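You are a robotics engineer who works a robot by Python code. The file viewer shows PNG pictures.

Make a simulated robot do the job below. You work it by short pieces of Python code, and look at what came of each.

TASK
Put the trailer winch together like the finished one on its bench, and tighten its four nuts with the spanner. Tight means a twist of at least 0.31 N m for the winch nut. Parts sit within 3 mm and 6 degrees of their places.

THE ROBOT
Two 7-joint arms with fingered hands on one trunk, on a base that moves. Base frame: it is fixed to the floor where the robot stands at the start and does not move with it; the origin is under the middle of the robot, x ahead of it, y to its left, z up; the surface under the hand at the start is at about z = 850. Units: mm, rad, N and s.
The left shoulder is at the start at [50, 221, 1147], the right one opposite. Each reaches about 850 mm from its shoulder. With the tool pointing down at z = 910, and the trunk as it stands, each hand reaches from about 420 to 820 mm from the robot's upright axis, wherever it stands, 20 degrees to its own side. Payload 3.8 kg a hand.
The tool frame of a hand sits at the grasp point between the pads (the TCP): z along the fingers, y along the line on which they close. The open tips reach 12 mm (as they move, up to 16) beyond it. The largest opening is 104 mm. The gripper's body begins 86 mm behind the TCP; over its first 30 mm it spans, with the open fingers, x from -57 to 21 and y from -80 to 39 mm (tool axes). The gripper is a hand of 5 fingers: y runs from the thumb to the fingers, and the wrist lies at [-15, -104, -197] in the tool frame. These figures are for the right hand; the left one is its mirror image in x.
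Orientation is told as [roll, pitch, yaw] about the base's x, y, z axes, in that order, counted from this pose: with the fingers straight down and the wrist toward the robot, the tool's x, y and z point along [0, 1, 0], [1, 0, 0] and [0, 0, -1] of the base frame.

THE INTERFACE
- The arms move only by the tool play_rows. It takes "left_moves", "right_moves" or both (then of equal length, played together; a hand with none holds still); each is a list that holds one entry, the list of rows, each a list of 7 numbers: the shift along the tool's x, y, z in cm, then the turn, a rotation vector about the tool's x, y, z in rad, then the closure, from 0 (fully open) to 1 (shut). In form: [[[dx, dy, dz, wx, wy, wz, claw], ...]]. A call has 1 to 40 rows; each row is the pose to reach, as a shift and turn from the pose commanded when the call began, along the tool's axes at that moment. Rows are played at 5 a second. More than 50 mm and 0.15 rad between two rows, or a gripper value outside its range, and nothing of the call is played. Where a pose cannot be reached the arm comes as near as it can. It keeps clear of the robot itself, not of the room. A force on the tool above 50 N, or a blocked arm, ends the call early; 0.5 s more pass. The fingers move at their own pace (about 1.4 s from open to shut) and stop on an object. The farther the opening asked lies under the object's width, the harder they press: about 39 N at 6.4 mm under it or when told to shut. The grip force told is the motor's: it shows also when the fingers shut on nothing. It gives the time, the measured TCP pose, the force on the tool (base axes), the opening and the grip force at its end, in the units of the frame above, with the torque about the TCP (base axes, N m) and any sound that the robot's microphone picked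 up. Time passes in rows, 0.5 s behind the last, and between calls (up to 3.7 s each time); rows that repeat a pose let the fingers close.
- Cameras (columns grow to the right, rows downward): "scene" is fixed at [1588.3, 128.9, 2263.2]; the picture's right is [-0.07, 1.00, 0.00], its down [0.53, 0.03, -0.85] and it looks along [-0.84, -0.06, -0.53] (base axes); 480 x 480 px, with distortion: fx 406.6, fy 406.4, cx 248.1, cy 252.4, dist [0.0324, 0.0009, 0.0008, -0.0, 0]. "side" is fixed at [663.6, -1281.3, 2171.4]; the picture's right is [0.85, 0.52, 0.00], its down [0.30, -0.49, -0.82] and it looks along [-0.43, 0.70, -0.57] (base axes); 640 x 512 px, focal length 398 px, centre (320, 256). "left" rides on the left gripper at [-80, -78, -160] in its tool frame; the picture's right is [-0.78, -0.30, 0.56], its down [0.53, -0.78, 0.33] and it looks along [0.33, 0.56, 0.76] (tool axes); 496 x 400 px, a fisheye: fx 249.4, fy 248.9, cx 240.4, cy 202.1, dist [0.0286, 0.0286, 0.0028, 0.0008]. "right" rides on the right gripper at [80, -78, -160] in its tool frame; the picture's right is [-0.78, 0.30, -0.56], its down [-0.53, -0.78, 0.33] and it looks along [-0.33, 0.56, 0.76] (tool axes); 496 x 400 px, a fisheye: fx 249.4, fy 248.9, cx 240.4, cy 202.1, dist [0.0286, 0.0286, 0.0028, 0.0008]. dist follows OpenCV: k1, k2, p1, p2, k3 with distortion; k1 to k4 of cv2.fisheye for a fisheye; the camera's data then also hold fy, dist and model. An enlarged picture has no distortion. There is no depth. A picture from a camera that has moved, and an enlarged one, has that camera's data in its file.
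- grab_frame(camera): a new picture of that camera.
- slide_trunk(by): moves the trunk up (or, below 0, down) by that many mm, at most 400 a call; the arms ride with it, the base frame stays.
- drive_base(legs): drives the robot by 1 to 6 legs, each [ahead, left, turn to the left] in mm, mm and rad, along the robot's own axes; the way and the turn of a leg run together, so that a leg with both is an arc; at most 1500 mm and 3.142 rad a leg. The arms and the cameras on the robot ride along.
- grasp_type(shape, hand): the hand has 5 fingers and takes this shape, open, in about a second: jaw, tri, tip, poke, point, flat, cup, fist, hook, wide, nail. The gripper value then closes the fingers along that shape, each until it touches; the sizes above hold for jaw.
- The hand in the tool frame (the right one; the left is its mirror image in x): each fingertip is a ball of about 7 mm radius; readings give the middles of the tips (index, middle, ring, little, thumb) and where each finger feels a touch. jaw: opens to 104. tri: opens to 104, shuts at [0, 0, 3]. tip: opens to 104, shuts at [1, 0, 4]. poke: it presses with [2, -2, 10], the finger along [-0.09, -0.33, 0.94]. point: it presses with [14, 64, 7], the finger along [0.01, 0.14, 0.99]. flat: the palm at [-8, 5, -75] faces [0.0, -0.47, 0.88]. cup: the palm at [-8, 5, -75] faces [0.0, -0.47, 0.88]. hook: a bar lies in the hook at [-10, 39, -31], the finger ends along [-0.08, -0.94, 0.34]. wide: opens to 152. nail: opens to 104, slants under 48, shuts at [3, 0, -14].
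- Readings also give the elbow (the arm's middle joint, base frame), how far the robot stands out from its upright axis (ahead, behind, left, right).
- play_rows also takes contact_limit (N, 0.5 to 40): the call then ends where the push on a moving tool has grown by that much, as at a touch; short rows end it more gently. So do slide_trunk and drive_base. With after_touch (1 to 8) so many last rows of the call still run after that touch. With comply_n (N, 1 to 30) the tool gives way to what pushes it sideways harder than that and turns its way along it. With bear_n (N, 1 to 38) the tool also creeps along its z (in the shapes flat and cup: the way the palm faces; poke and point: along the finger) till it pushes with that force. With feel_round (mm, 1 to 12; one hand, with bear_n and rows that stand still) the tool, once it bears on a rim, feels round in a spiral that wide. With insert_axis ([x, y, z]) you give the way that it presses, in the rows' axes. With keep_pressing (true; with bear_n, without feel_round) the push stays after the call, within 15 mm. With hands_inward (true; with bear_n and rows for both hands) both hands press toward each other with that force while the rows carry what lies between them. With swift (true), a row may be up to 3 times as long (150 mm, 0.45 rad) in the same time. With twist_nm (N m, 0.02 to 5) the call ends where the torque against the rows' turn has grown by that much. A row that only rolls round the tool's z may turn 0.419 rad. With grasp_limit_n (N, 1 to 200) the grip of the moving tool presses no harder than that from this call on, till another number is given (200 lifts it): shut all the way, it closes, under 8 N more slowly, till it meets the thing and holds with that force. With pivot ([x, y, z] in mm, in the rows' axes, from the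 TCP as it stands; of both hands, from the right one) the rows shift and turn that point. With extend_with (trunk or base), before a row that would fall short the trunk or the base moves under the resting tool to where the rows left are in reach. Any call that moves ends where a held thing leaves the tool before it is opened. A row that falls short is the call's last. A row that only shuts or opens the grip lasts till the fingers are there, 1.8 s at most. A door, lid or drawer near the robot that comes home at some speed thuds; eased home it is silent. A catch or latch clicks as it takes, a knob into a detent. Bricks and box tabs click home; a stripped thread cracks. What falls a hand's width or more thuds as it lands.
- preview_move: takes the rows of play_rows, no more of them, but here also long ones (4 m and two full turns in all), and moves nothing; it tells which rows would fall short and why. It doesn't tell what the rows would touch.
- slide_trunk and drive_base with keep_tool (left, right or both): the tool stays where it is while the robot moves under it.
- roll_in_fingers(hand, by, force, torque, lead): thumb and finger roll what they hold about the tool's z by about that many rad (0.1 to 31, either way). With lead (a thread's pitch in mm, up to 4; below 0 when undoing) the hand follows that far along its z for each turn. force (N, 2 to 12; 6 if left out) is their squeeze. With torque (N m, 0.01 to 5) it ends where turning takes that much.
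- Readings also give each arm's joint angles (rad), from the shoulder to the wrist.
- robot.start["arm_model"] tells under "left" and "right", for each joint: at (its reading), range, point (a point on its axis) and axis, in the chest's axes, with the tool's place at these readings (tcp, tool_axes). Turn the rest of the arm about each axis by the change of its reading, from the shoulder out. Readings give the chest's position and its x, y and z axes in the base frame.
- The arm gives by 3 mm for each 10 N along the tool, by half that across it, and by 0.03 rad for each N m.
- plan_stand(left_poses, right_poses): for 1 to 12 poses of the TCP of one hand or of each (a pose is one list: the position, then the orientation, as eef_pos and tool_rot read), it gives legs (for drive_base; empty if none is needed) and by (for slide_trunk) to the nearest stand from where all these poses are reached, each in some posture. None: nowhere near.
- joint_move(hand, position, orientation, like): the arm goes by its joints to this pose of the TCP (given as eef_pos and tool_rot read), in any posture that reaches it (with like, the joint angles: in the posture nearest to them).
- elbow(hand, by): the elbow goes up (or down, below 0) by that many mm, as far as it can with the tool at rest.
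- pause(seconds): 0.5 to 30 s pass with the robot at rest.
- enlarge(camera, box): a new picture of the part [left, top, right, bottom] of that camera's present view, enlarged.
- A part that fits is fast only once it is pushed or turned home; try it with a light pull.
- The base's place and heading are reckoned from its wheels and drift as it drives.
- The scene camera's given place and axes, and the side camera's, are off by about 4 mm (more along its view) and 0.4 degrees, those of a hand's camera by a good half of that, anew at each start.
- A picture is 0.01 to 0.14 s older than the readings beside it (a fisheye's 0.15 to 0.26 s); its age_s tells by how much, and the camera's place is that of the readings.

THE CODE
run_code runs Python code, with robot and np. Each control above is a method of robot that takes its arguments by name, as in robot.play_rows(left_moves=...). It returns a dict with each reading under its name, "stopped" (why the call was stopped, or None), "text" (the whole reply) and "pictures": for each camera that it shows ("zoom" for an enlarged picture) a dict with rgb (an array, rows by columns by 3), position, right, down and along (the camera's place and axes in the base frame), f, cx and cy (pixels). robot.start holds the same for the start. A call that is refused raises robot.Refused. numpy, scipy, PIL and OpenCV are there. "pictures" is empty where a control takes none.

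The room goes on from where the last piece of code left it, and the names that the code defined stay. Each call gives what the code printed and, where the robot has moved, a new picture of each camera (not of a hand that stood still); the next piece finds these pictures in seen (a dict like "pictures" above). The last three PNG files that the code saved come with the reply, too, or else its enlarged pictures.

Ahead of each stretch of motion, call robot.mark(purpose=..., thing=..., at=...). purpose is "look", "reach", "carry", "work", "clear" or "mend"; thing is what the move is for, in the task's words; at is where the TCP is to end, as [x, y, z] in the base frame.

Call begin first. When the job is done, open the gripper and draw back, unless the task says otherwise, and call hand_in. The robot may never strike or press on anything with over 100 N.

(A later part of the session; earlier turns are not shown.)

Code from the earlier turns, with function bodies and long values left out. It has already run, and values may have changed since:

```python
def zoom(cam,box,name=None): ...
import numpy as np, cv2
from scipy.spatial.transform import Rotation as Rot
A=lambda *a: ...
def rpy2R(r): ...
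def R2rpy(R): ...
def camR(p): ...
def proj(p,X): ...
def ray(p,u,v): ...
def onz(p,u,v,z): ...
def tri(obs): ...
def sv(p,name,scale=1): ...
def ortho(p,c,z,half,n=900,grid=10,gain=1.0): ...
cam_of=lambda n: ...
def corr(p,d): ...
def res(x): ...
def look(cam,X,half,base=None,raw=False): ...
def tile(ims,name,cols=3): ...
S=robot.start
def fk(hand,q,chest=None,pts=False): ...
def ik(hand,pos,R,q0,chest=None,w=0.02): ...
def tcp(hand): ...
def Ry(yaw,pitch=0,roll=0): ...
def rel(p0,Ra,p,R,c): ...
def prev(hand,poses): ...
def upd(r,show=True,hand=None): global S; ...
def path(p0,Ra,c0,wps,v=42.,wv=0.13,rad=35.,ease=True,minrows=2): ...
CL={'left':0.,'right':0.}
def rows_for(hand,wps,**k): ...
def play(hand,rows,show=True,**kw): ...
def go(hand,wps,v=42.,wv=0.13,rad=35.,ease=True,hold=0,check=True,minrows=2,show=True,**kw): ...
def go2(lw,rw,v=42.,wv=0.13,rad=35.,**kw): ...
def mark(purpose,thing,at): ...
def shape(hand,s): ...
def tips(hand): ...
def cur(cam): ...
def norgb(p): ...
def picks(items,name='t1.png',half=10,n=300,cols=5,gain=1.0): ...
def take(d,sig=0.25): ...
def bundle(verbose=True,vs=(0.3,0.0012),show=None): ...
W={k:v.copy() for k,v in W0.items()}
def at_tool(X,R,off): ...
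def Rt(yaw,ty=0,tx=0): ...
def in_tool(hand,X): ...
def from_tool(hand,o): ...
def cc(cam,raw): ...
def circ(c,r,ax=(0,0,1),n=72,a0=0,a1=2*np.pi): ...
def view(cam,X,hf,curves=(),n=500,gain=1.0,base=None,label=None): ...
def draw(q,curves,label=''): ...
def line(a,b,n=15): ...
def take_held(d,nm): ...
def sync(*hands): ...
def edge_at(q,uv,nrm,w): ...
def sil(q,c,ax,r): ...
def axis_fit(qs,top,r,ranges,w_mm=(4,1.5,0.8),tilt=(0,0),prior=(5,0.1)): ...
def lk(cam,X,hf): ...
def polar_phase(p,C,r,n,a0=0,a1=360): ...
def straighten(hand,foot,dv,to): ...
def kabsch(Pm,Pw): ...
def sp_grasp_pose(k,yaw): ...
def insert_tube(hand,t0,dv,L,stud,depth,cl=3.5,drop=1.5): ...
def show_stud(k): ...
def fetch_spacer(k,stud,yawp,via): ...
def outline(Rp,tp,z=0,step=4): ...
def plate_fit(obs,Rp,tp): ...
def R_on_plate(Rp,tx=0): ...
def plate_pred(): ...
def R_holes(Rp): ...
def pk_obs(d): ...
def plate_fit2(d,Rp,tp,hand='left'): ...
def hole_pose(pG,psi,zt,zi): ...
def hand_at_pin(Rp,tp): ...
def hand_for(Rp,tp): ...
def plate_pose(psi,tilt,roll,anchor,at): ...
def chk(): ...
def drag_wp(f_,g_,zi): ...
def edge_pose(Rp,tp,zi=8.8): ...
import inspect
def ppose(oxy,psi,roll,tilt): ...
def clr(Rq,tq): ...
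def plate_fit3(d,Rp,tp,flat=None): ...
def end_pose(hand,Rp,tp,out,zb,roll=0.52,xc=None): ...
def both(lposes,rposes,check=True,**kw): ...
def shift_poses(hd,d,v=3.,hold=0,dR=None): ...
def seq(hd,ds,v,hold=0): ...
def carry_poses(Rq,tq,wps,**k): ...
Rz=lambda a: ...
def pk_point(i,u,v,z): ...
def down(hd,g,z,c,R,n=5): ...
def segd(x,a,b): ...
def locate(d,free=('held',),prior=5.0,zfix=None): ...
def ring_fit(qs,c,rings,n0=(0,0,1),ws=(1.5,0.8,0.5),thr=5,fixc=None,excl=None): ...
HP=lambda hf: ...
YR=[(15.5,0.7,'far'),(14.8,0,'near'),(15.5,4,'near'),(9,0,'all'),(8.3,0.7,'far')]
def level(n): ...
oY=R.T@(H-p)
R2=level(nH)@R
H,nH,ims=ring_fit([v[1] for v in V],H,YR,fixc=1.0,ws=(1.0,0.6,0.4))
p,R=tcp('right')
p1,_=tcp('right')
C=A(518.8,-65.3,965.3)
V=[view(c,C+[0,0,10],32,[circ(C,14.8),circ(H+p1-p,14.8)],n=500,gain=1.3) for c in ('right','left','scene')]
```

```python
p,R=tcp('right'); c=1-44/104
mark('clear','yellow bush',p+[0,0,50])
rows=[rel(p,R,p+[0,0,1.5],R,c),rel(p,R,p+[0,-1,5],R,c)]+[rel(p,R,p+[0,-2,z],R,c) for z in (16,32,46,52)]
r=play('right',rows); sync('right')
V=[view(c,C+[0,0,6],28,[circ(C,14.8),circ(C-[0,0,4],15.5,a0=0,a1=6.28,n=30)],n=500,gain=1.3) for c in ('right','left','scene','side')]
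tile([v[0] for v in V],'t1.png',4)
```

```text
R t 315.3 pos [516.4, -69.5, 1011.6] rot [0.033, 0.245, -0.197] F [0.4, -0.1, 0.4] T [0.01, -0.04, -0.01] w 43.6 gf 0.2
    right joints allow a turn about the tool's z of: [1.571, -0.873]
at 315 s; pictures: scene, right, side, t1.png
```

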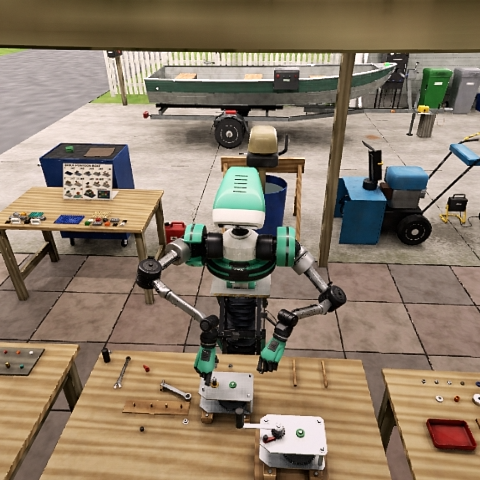

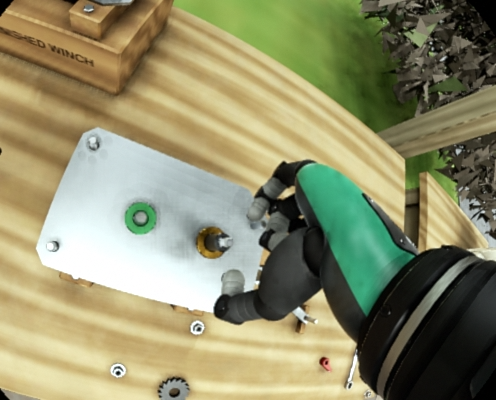

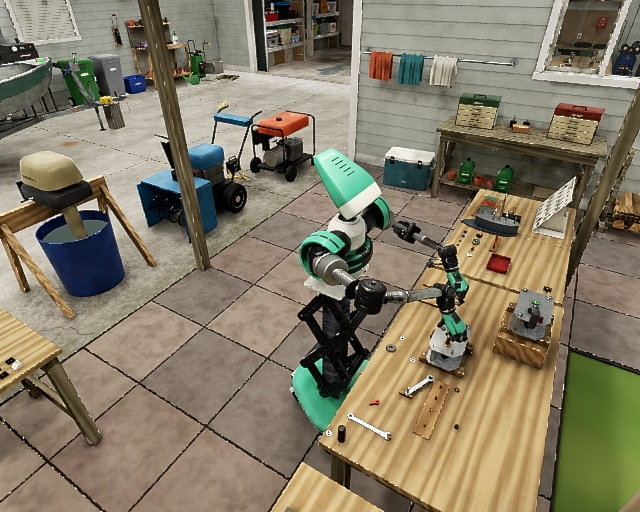

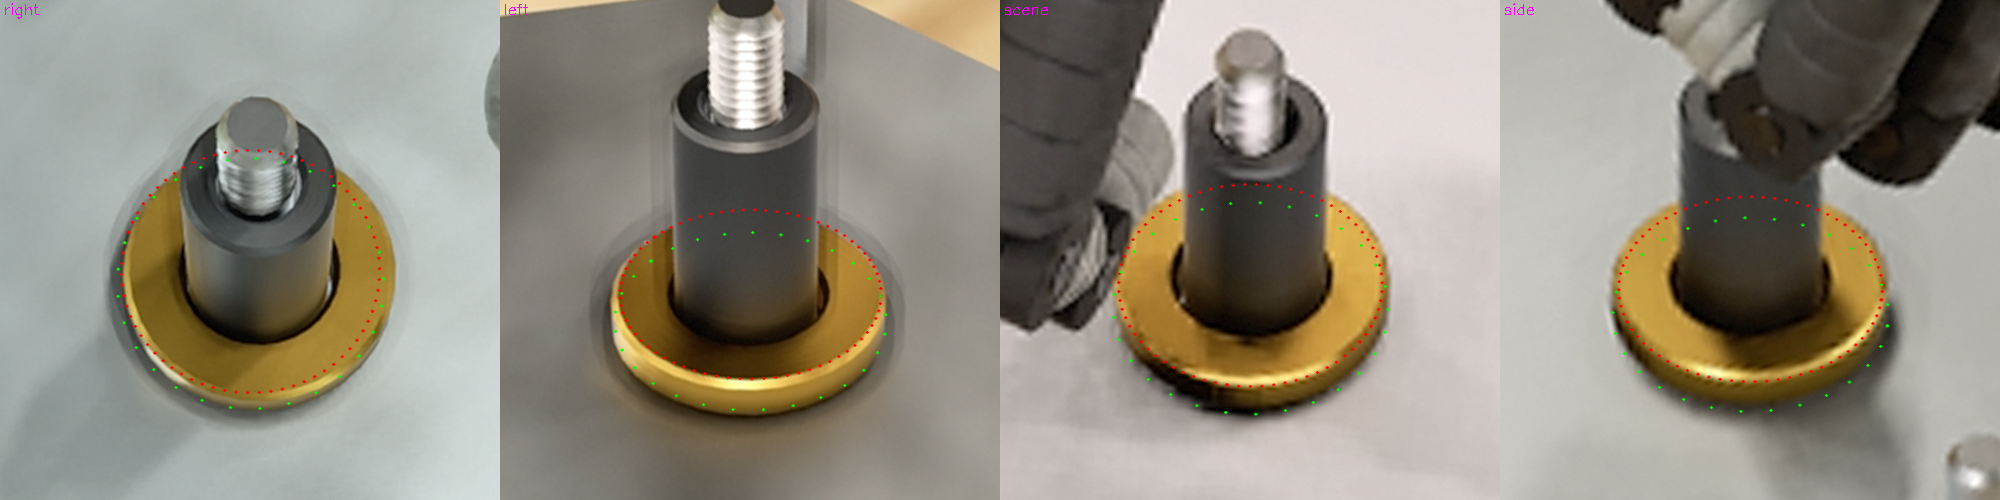

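```python
def top(cam,c,z,half,n=620,grid=10,gain=1.3,curves=()):
    raw=look(cam,A(c[0],c[1],z),half*1.35,None,raw=True); im=ortho(cc(cam,raw),c,z,half,n,grid,gain)
    s=2*half/n
    for j,cv in enumerate(curves):
        for X in cv: cv2.circle(im,(int(((c[1]-X[1])/s+(n-1)/2)*16),int(((c[0]-X[0])/s+(n-1)/2)*16)),16,[(255,0,0),(0,255,0),(0,120,255)][j%3],-1,cv2.LINE_AA,4)
    cv2.putText(im,cam,(40,30),0,0.6,(255,0,255),1)
    return im
Fp=W['Fpin']
ims=[top('scene',Fp+[10,-15,0],1072.9,45,curves=[circ(Fp,23)],gain=1.8),top('side',Fp+[10,-15,0],1072.9,45,curves=[circ(Fp,23)],gain=1.8),top('right',W['ratchet'],857.7,45,curves=[circ(W['ratchet'],23)]),
top('scene',W['ratchet'],857.7,45,curves=[circ(W['ratchet'],23)]),top('scene',W['pawl']+[-8,-10,0],861.7,30),top('side',W['pawl']+[-8,-10,0],861.7,30)]
tile(ims,'t1.png',3)
```

```text
at 315 s; pictures: t1.png
```

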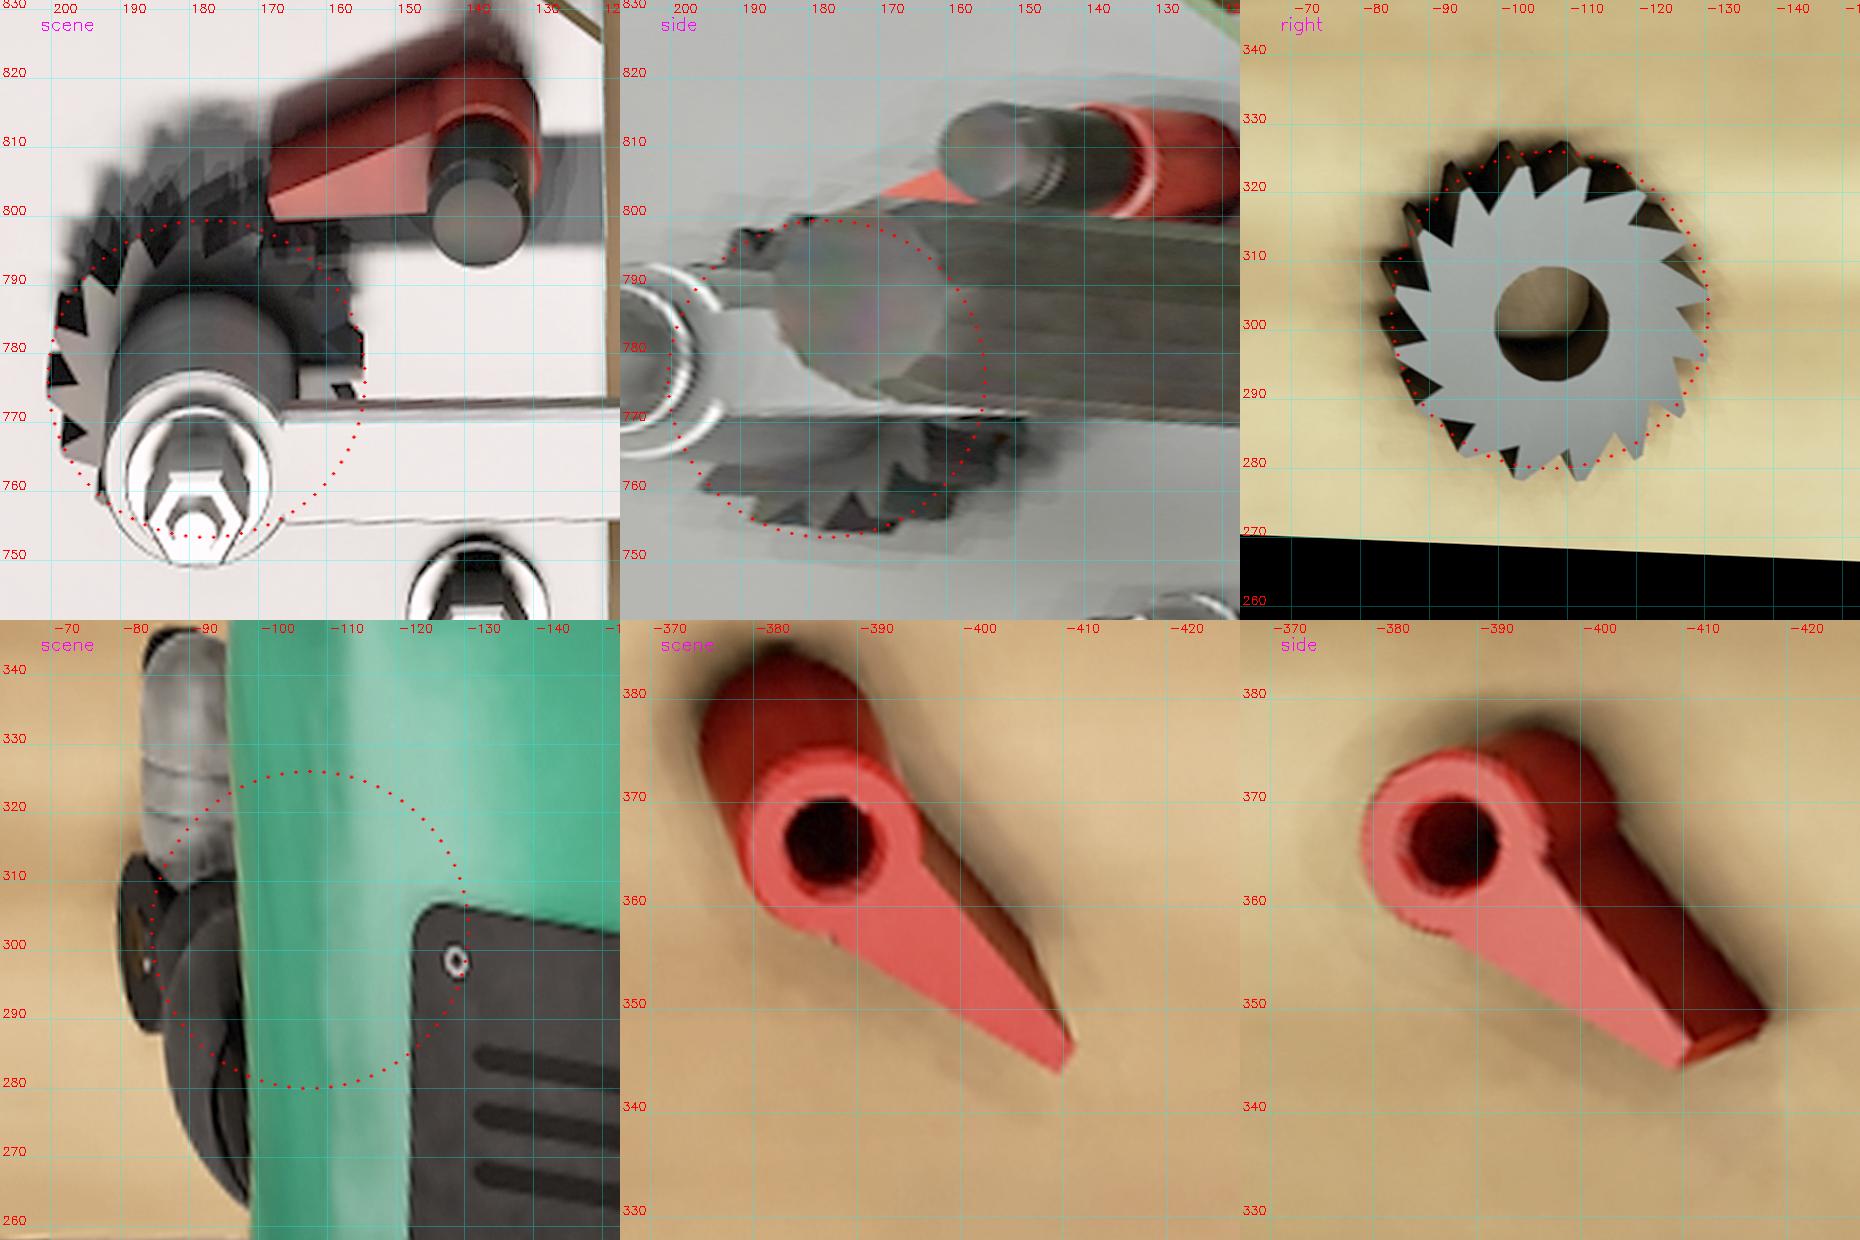

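```python
open('geo.py','a').write('\n'+inspect.getsource(top)+inspect.getsource(level))
p,R=tcp('right'); Rr=Rt(-0.404,0,0); cR=1-49/104
g=at_tool(A(302.3,-107.6,0),Rr,[2.0,-0.3,0]); g[2]=864
mark('reach','ratchet wheel',[g[0],g[1],843])
r=go('right',[(A(440,-85,1008),Ry(-0.28,0.15),cR),(g+[12,0,50],Rr,cR),(g,Rr,cR)],v=34,rad=[50,25],hold=1); sync('right')
print(S['right_fingertips'],tips('right')[[0,4]])
T=tips('right')
ims=[top('right',W['ratchet'],857.7,40,curves=[circ(W['ratchet'],23),T[[0,4]]]),view('side',W['ratchet'],45,[circ(W['ratchet'],23),T],n=620,gain=1.3)[0],view('right',W['ratchet'],45,[circ(W['ratchet'],23),T],n=620,gain=1.3)[0]]
tile(ims,'t1.png',3)
```

```text
R t 317.9 pos [303.4, -110.0, 864.5] rot [-0.005, -0.003, -0.403] F [-0.5, 0.8, -0.3] T [0.0, 0.01, 0.01] w 48.9 gf 0.0
    right joints allow a turn about the tool's z of: [5.236, -0.349]
[[0.8, 31.0, -14.3], [-8.5, -4.6, -47.4], [-25.3, -7.2, -54.7], [-36.0, -7.8, -62.1], [-0.6, -32.0, -14.4]] [[ 331.93 -121.21  878.77]
 [ 273.44  -97.76  878.75]]
at 318 s; pictures: scene, right, side, t1.png
```

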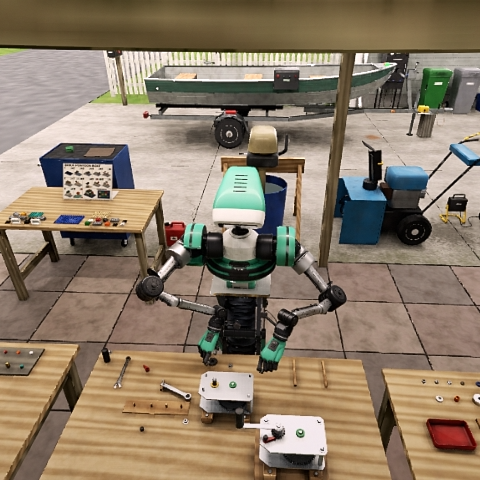

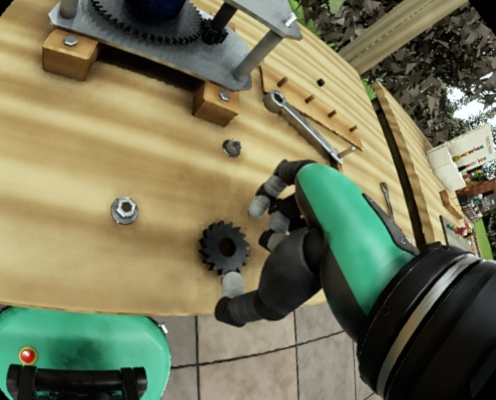

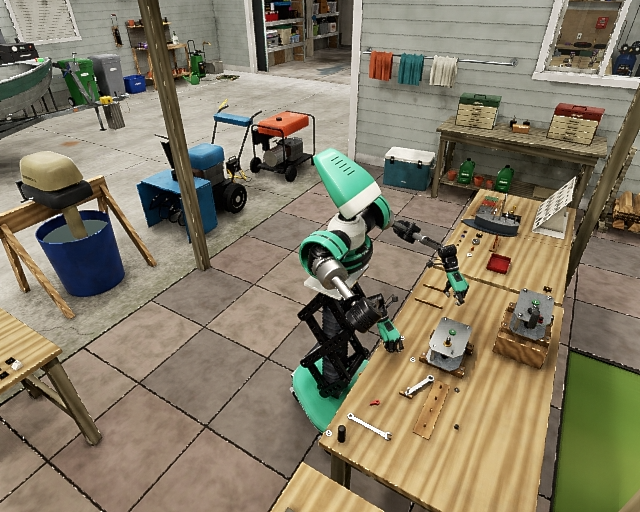

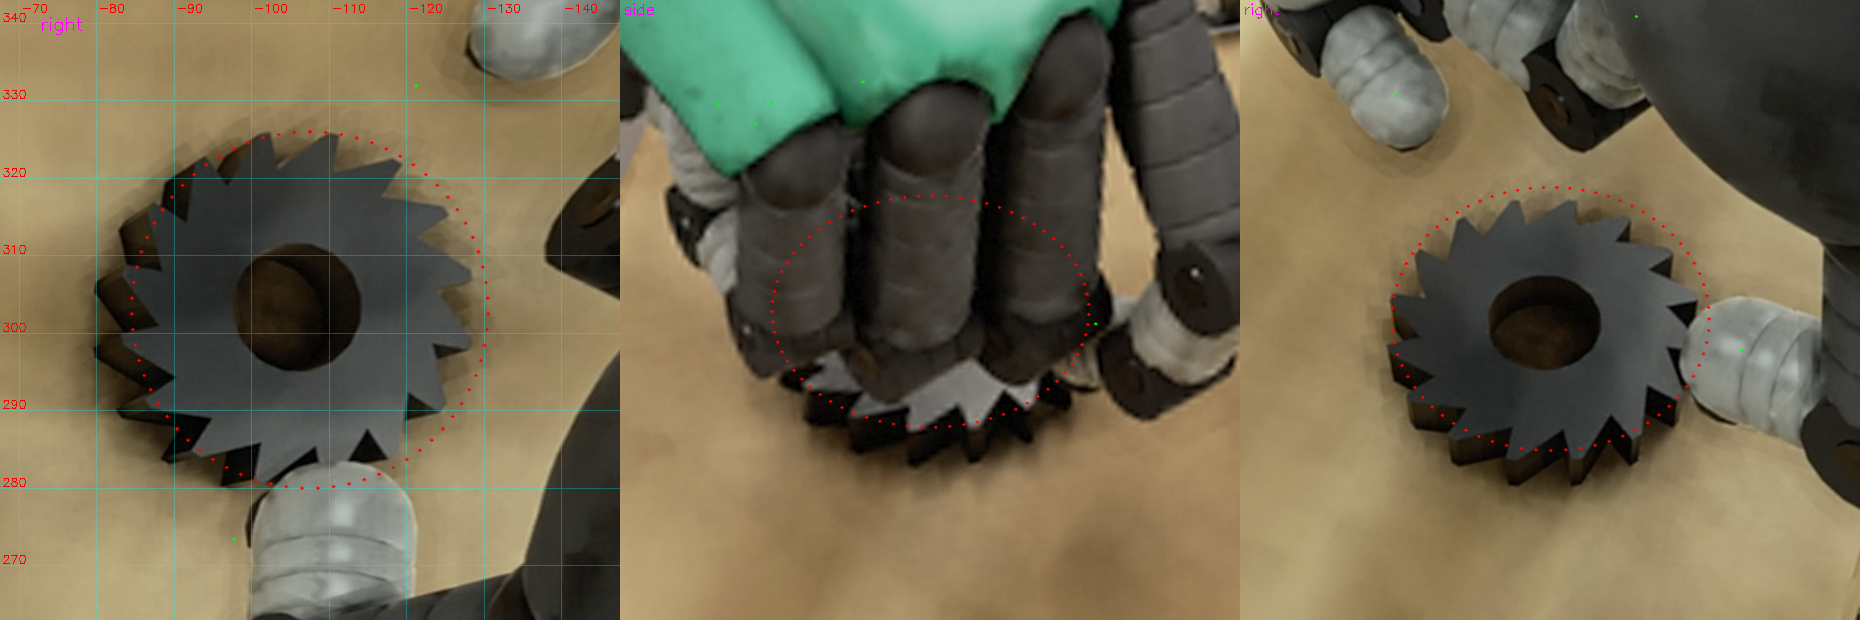

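```python
p,R=tcp('right')
r=go('right',[(p+[0.4,2.9,-6],R,None),(p+[0.4,2.9,-23],R,None)],v=5,rad=2,contact_limit=3); sync('right'); print(tips('right')[[0,4]])
c=1-34/104
r=play('right',[[0,0,0,0,0,0,c]]*4,grasp_limit_n=9,bear_n=3); sync('right'); print(S['right_fingertips'],tips('right')[[0,4]])
T=tips('right'); C=A(303.4,-105.9,857.7)
ims=[top('right',C,857.7,40,curves=[circ(C,23),T[[0,4]]]),view('right',C,40,[circ(C,23),T],n=620,gain=1.3)[0],view('scene',C,40,[circ(C,23),T],n=620,gain=1.3)[0]]
tile(ims,'t1.png',3)
```

```text
R t 319.9 pos [302.9, -107.0, 845.1] rot [-0.005, 0.0, -0.403] F [0.0, 0.8, 1.3] T [0.03, 0.01, 0.02] w 48.4 gf 0.1
STOPPED: stopped in row 7 (right hand): the force on the tool changed by as much as was asked; the commanded pose now lies on the row's line, as far along as the tool got
    right_touch: [-, -, -, -, [-3.0, -27.2, -5.7]] | right joints allow a turn about the tool's z of: [5.236, -0.349] | stopped in row 7 (right hand): the force on the tool changed by as much as was asked; the commanded pose now lies on the row's line, as far along as the tool got
[[ 331.29 -119.17  858.9 ]
 [ 273.08  -94.04  858.18]]
R t 322.0 pos [303.2, -108.0, 843.2] rot [-0.004, 0.0, -0.403] F [-1.0, 1.0, 3.5] T [0.0, 0.02, -0.02] w 36.1 gf 8.5
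    left_mean force: [-0.41, -0.14, -0.05] | right_mean force: [-0.36, 1.11, 2.87] | right_touch: [[1.1, 19.5, -14.5], -, -, -, [-0.7, -20.2, -11.8]] | right joints allow a turn about the tool's z of: [5.236, -0.349]
[[2.4, 24.7, -13.9], [-8.9, -1.3, -59.3], [-25.8, -6.2, -64.8], [-36.9, -6.2, -69.4], [0.2, -25.5, -15.0]] [[ 326.59 -115.36  857.74]
 [ 279.56  -97.67  858.84]]
at 322 s; pictures: scene, right, side, t1.png
```

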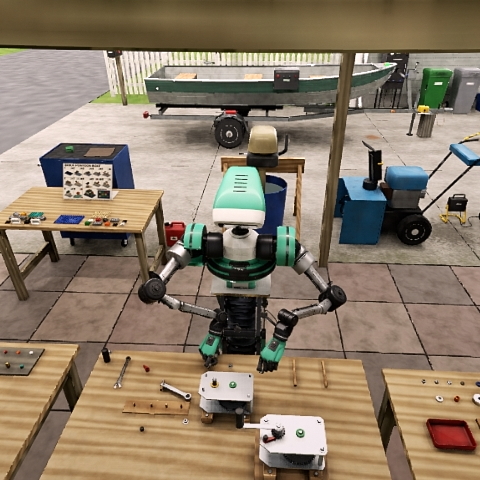

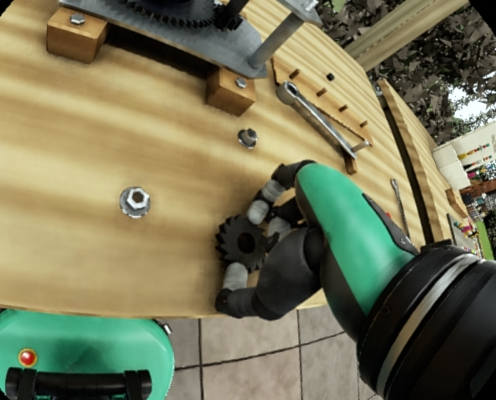

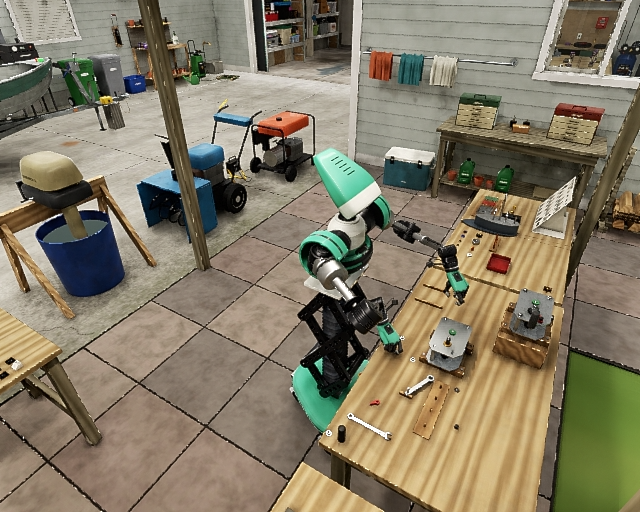

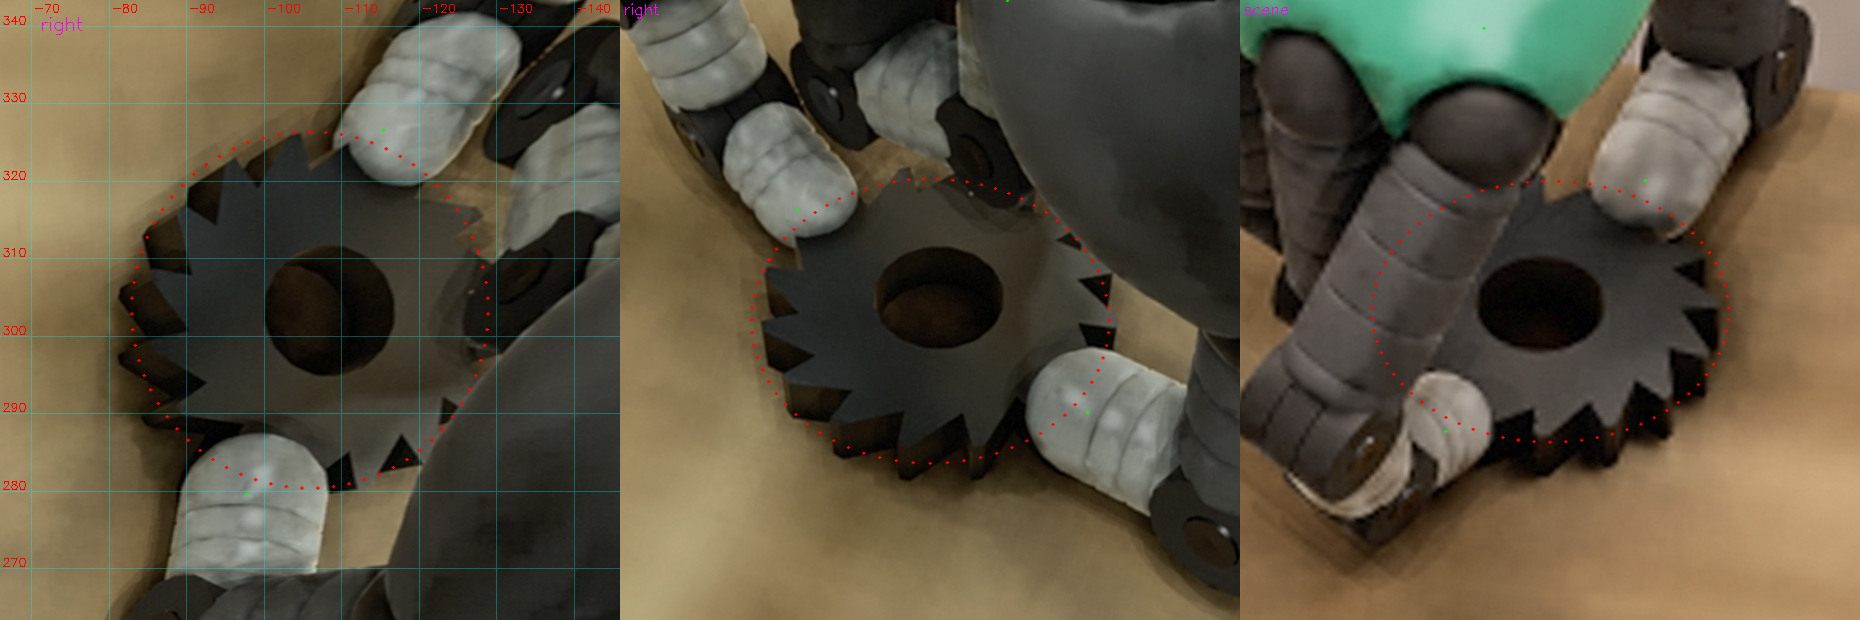

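```python
p,R=tcp('right'); oR=R.T@(A(303.3,-108.4,857.7)-p); print(oR)
mark('carry','ratchet wheel',[518,-66,959])
r=play('right',[rel(p,R,p+[0,0,z],R,CL['right']) for z in (4,11,17,19,19)]); sync('right'); print(S['right_fingertips'])
p,R=tcp('right'); H=p+R@oR
V=[view(c,H,36,[circ(H,23),circ(H,8.3),tips('right')],n=560,gain=1.5) for c in ('right','scene','left')]
tile([v[0] for v in V],'t1.png',3)
```

```text
[ -0.34   0.54 -13.86]
R t 323.1 pos [303.2, -108.1, 860.5] rot [-0.004, -0.002, -0.403] F [-0.2, 0.0, -1.1] T [0.02, -0.02, -0.03] w 35.9 gf 8.7
    right_touch: [[1.5, 20.2, -12.5], -, -, -, [-0.5, -20.9, -12.1]] | right joints allow a turn about the tool's z of: [5.236, -0.349]
[[2.4, 24.7, -13.9], [-8.9, -1.3, -59.3], [-24.9, -5.8, -65.0], [-36.9, -6.2, -69.4], [0.2, -25.5, -15.0]]
at 323 s; pictures: scene, right, side, t1.png
```

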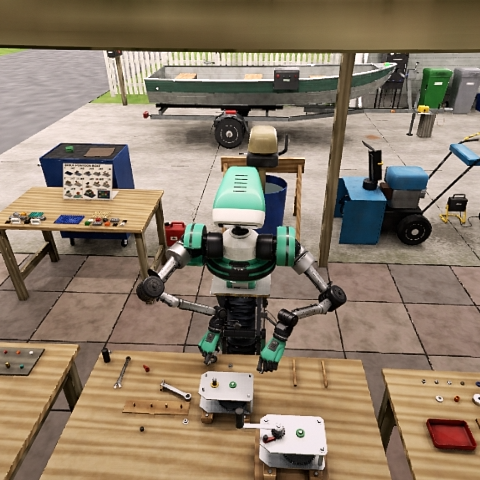

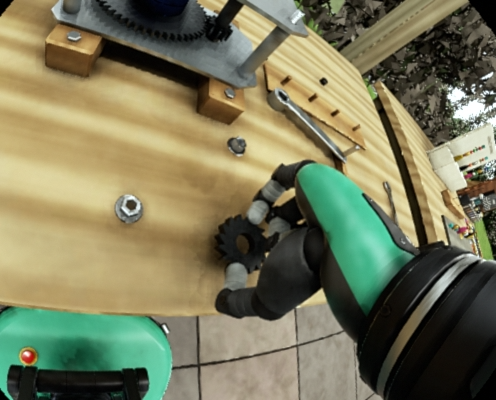

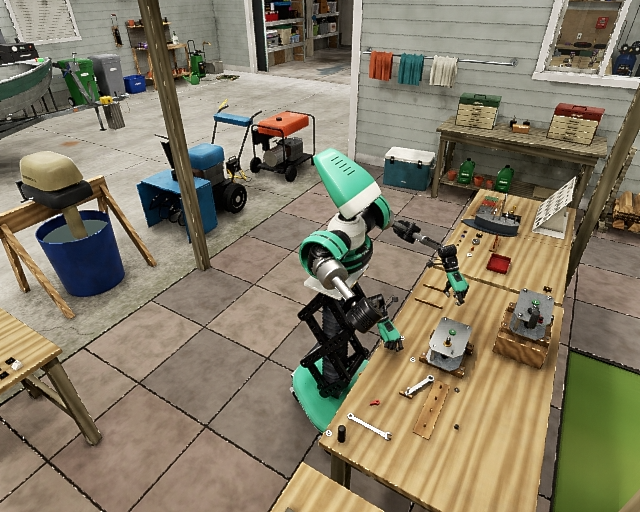

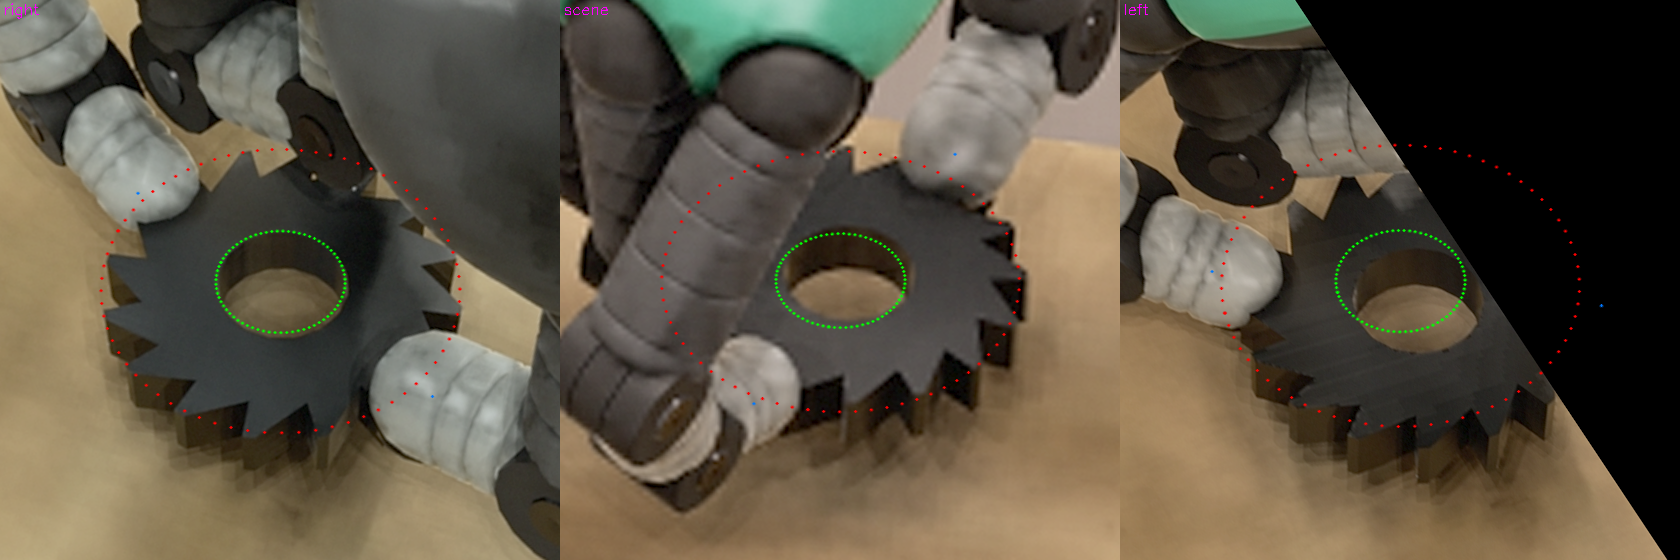

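```python
oR=oR+[0,0,0.5]; p,R=tcp('right'); Rr=Ry(-0.505); tg=at_tool(A(518.8,-65.2,1017.5),Rr,oR)
r=go('right',[(A(330,-102,950),Ry(-0.44),None),(A(440,-80,1015),Rr,None),(tg+[-6,-1,11],Rr,None),(tg,Rr,None)],v=28,rad=[40,45,10],hold=1); sync('right')
p,R=tcp('right'); W['held']=p+R@oR
HP=lambda hf:[('right','held',hf),('left','held',hf),('scene','held',hf),('side','held',hf),('right','sNL',8),('right','axle',10),('right','b2',10),('left','axle',10),('left','sNR',8),('left','b2',10)]
picks(HP(26),gain=1.5)
```

```text
R t 326.1 pos [518.6, -62.9, 1003.3] rot [-0.003, -0.003, -0.507] F [1.1, 0.0, -1.4] T [-0.02, 0.0, -0.02] w 35.0 gf 7.1
    right_touch: [[1.8, 20.3, -13.8], -, -, -, [0.5, -20.9, -11.7]] | right joints allow a turn about the tool's z of: [1.745, -1.222]
at 326 s; pictures: scene, right, side, t1.png
```

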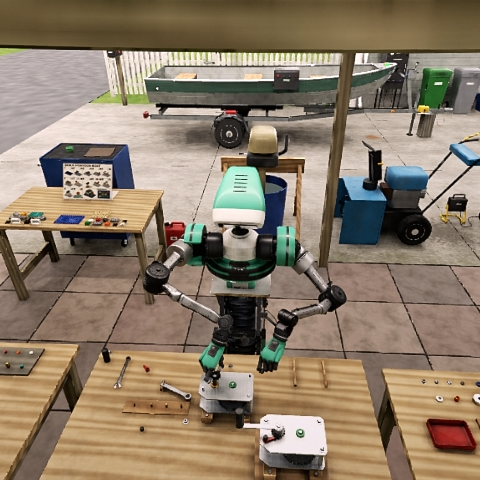

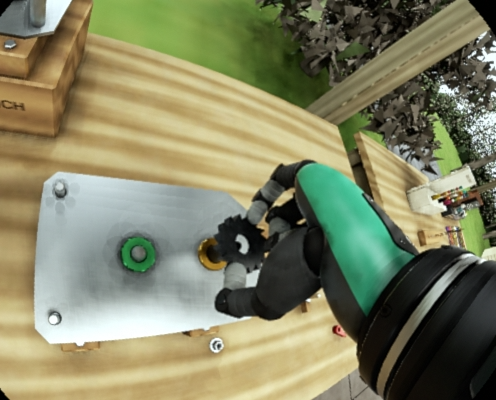

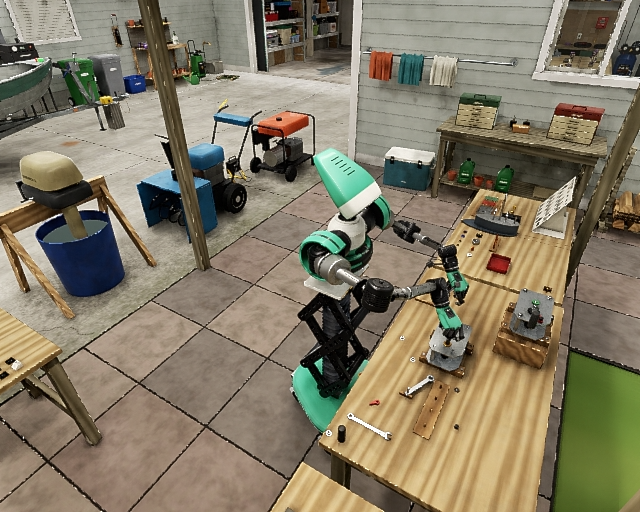

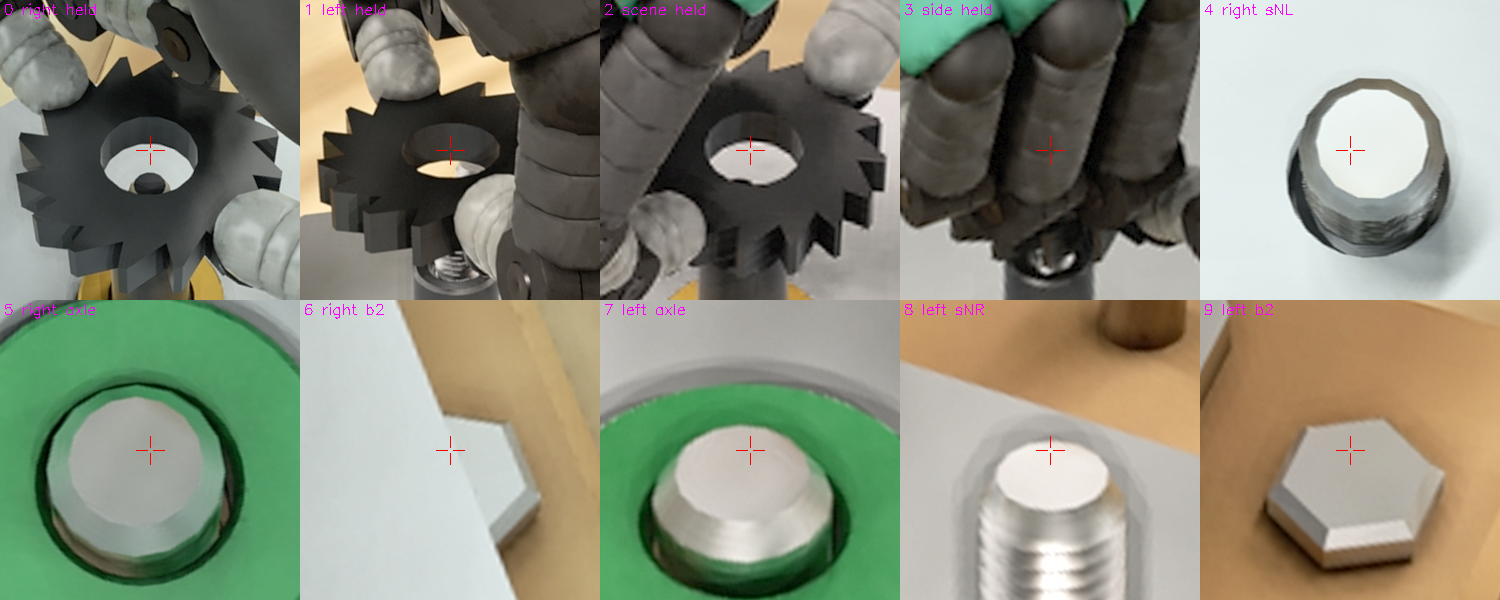

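```python
locate({0:(149,155),1:(451,150),2:(754,148),4:(1371,143),5:(136,461),7:(742,473),8:(1052,476),9:(1356,473)})
H=W['held']
V=[view(c,H-[0,0,3],28,[],n=500,gain=1.6) for c in ('right','left','scene')]
RR_=[(8.3,0,'all'),(8.3,8,'far')]
H,nH,ims=ring_fit([v[1] for v in V],H,RR_,fixc=1.0,ws=(0.8,0.5,0.4),thr=3)
ims.append(top('right',H,H[2],30,n=500,curves=[circ(H,23),A([H+23*A(np.cos(a),np.sin(a),0) for a in np.radians(4.8+22.5*np.arange(16))])],gain=1.6))
tile(ims,'t1.png',4); print('bottom',H-8*nH)
```

```text
left view [-0.35 -0.8   0.64] [-2.95 -0.21  0.1 ]
right view [ 0.99  0.07 -0.54] [-0.23 -2.45  2.03]
res(sigma) [0.7 1.3 3.3 0.1 0.8 1.  0.5 0.2]
held [ 518.24  -63.11 1018.53] moved [-0.54  0.27  1.64]
centre [ 518.49  -63.17 1018.53] axis [-0.023, 0.032, 0.999] median res 0.16
bottom [ 518.67  -63.42 1010.54]
at 326 s; pictures: t1.png
```

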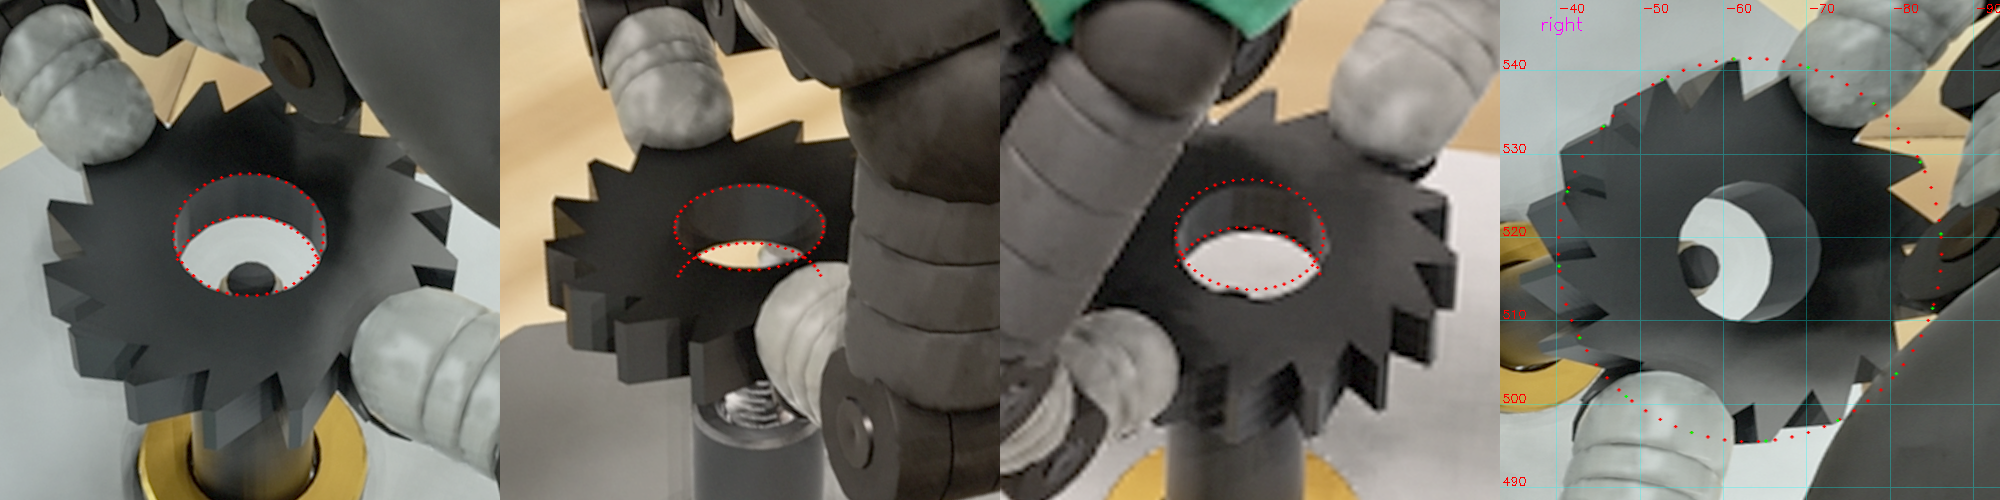

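```python
H=A(518.7,-63.2,1018.2); p,R=tcp('right'); oR=R.T@(H-p); R2=level(A(-0.015,0.02,1))@R
r=go('right',[(at_tool(A(518.9,-65.1,1014),R2,oR),R2,None),(at_tool(A(518.9,-65.1,1003.3),R2,oR),R2,None)],v=5,wv=0.07,rad=2,hold=1,contact_limit=3); sync('right')
p,R=tcp('right'); W['held']=p+R@oR
picks([('right','held',12),('left','held',12),('scene','held',12),('right','pin',8),('left','pin',8),('scene','pin',8),('right','axle',10),('left','axle',10)],gain=1.6,cols=4,n=400)
```

```text
R t 327.8 pos [520.0, -65.8, 988.0] rot [0.009, 0.018, -0.504] F [0.6, -0.2, -0.6] T [0.02, 0.0, 0.03] w 35.0 gf 7.0
    right_touch: [[2.0, 20.6, -13.3], -, -, -, [0.6, -19.1, -10.5]] | right joints allow a turn about the tool's z of: [1.745, -1.222]
at 328 s; pictures: scene, right, side, t1.png
```

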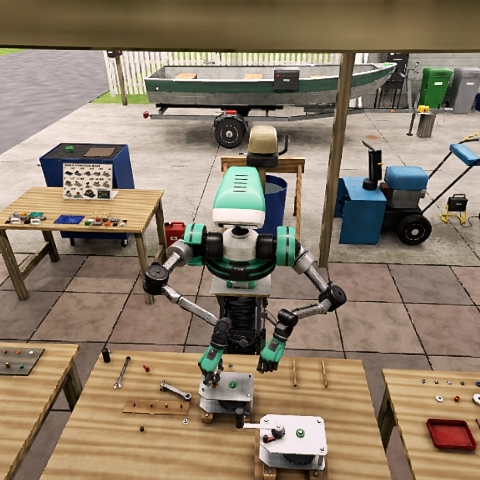

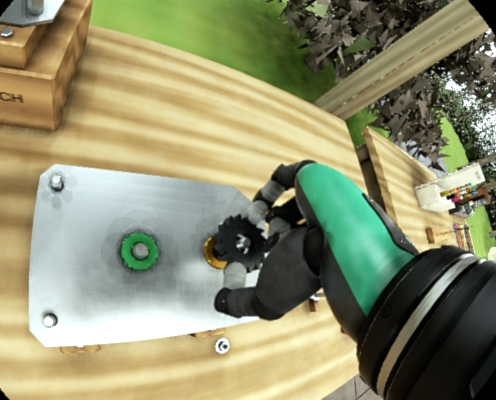

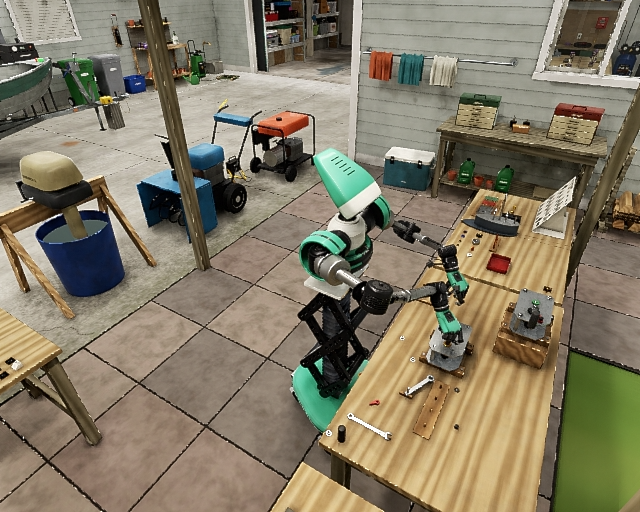

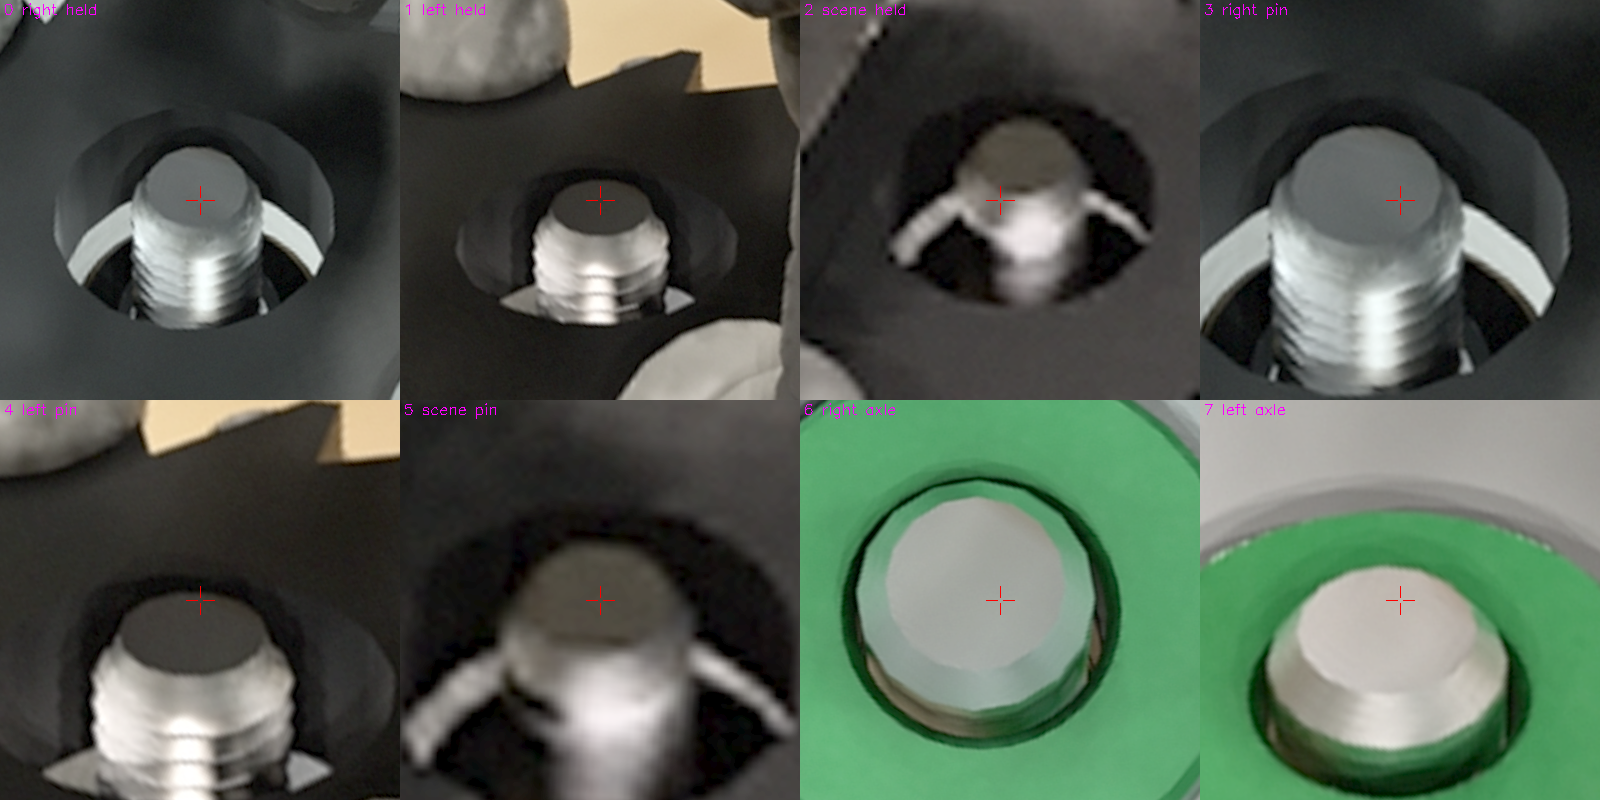

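```python
p,R=tcp('right')
r=go('right',[(p+[-0.2,0.1,-32],R,None)],v=4.5,contact_limit=2.5,hold=1); sync('right')
p1,_=tcp('right'); print('went',p1-p)
C=A(518.8,-65.2,973.3)
V=[view(c,C+[0,0,6],32,[circ(C,23),circ(C,8.3)],n=500,gain=1.5) for c in ('right','left','scene')]
tile([v[0] for v in V],'t1.png',3)
```

```text
R t 329.9 pos [517.8, -64.9, 968.9] rot [0.011, 0.02, -0.504] F [0.0, -0.4, -0.3] T [-0.01, -0.01, 0.0] w 34.9 gf 6.6
STOPPED: stopped in row 8 (right hand): the force on the tool changed by as much as was asked; the commanded pose now lies on the row's line, as far along as the tool got
    right_touch: [[1.1, 19.6, -12.8], [-1.8, -0.3, -37.2], -, -, [-0.2, -20.0, -11.2]] | right joints allow a turn about the tool's z of: [1.745, -1.222] | stopped in row 8 (right hand): the force on the tool changed by as much as was asked; the commanded pose now lies on the row's line, as far along as the tool got
went [ -2.43   0.68 -19.83]
at 330 s; pictures: scene, right, side, t1.png
```

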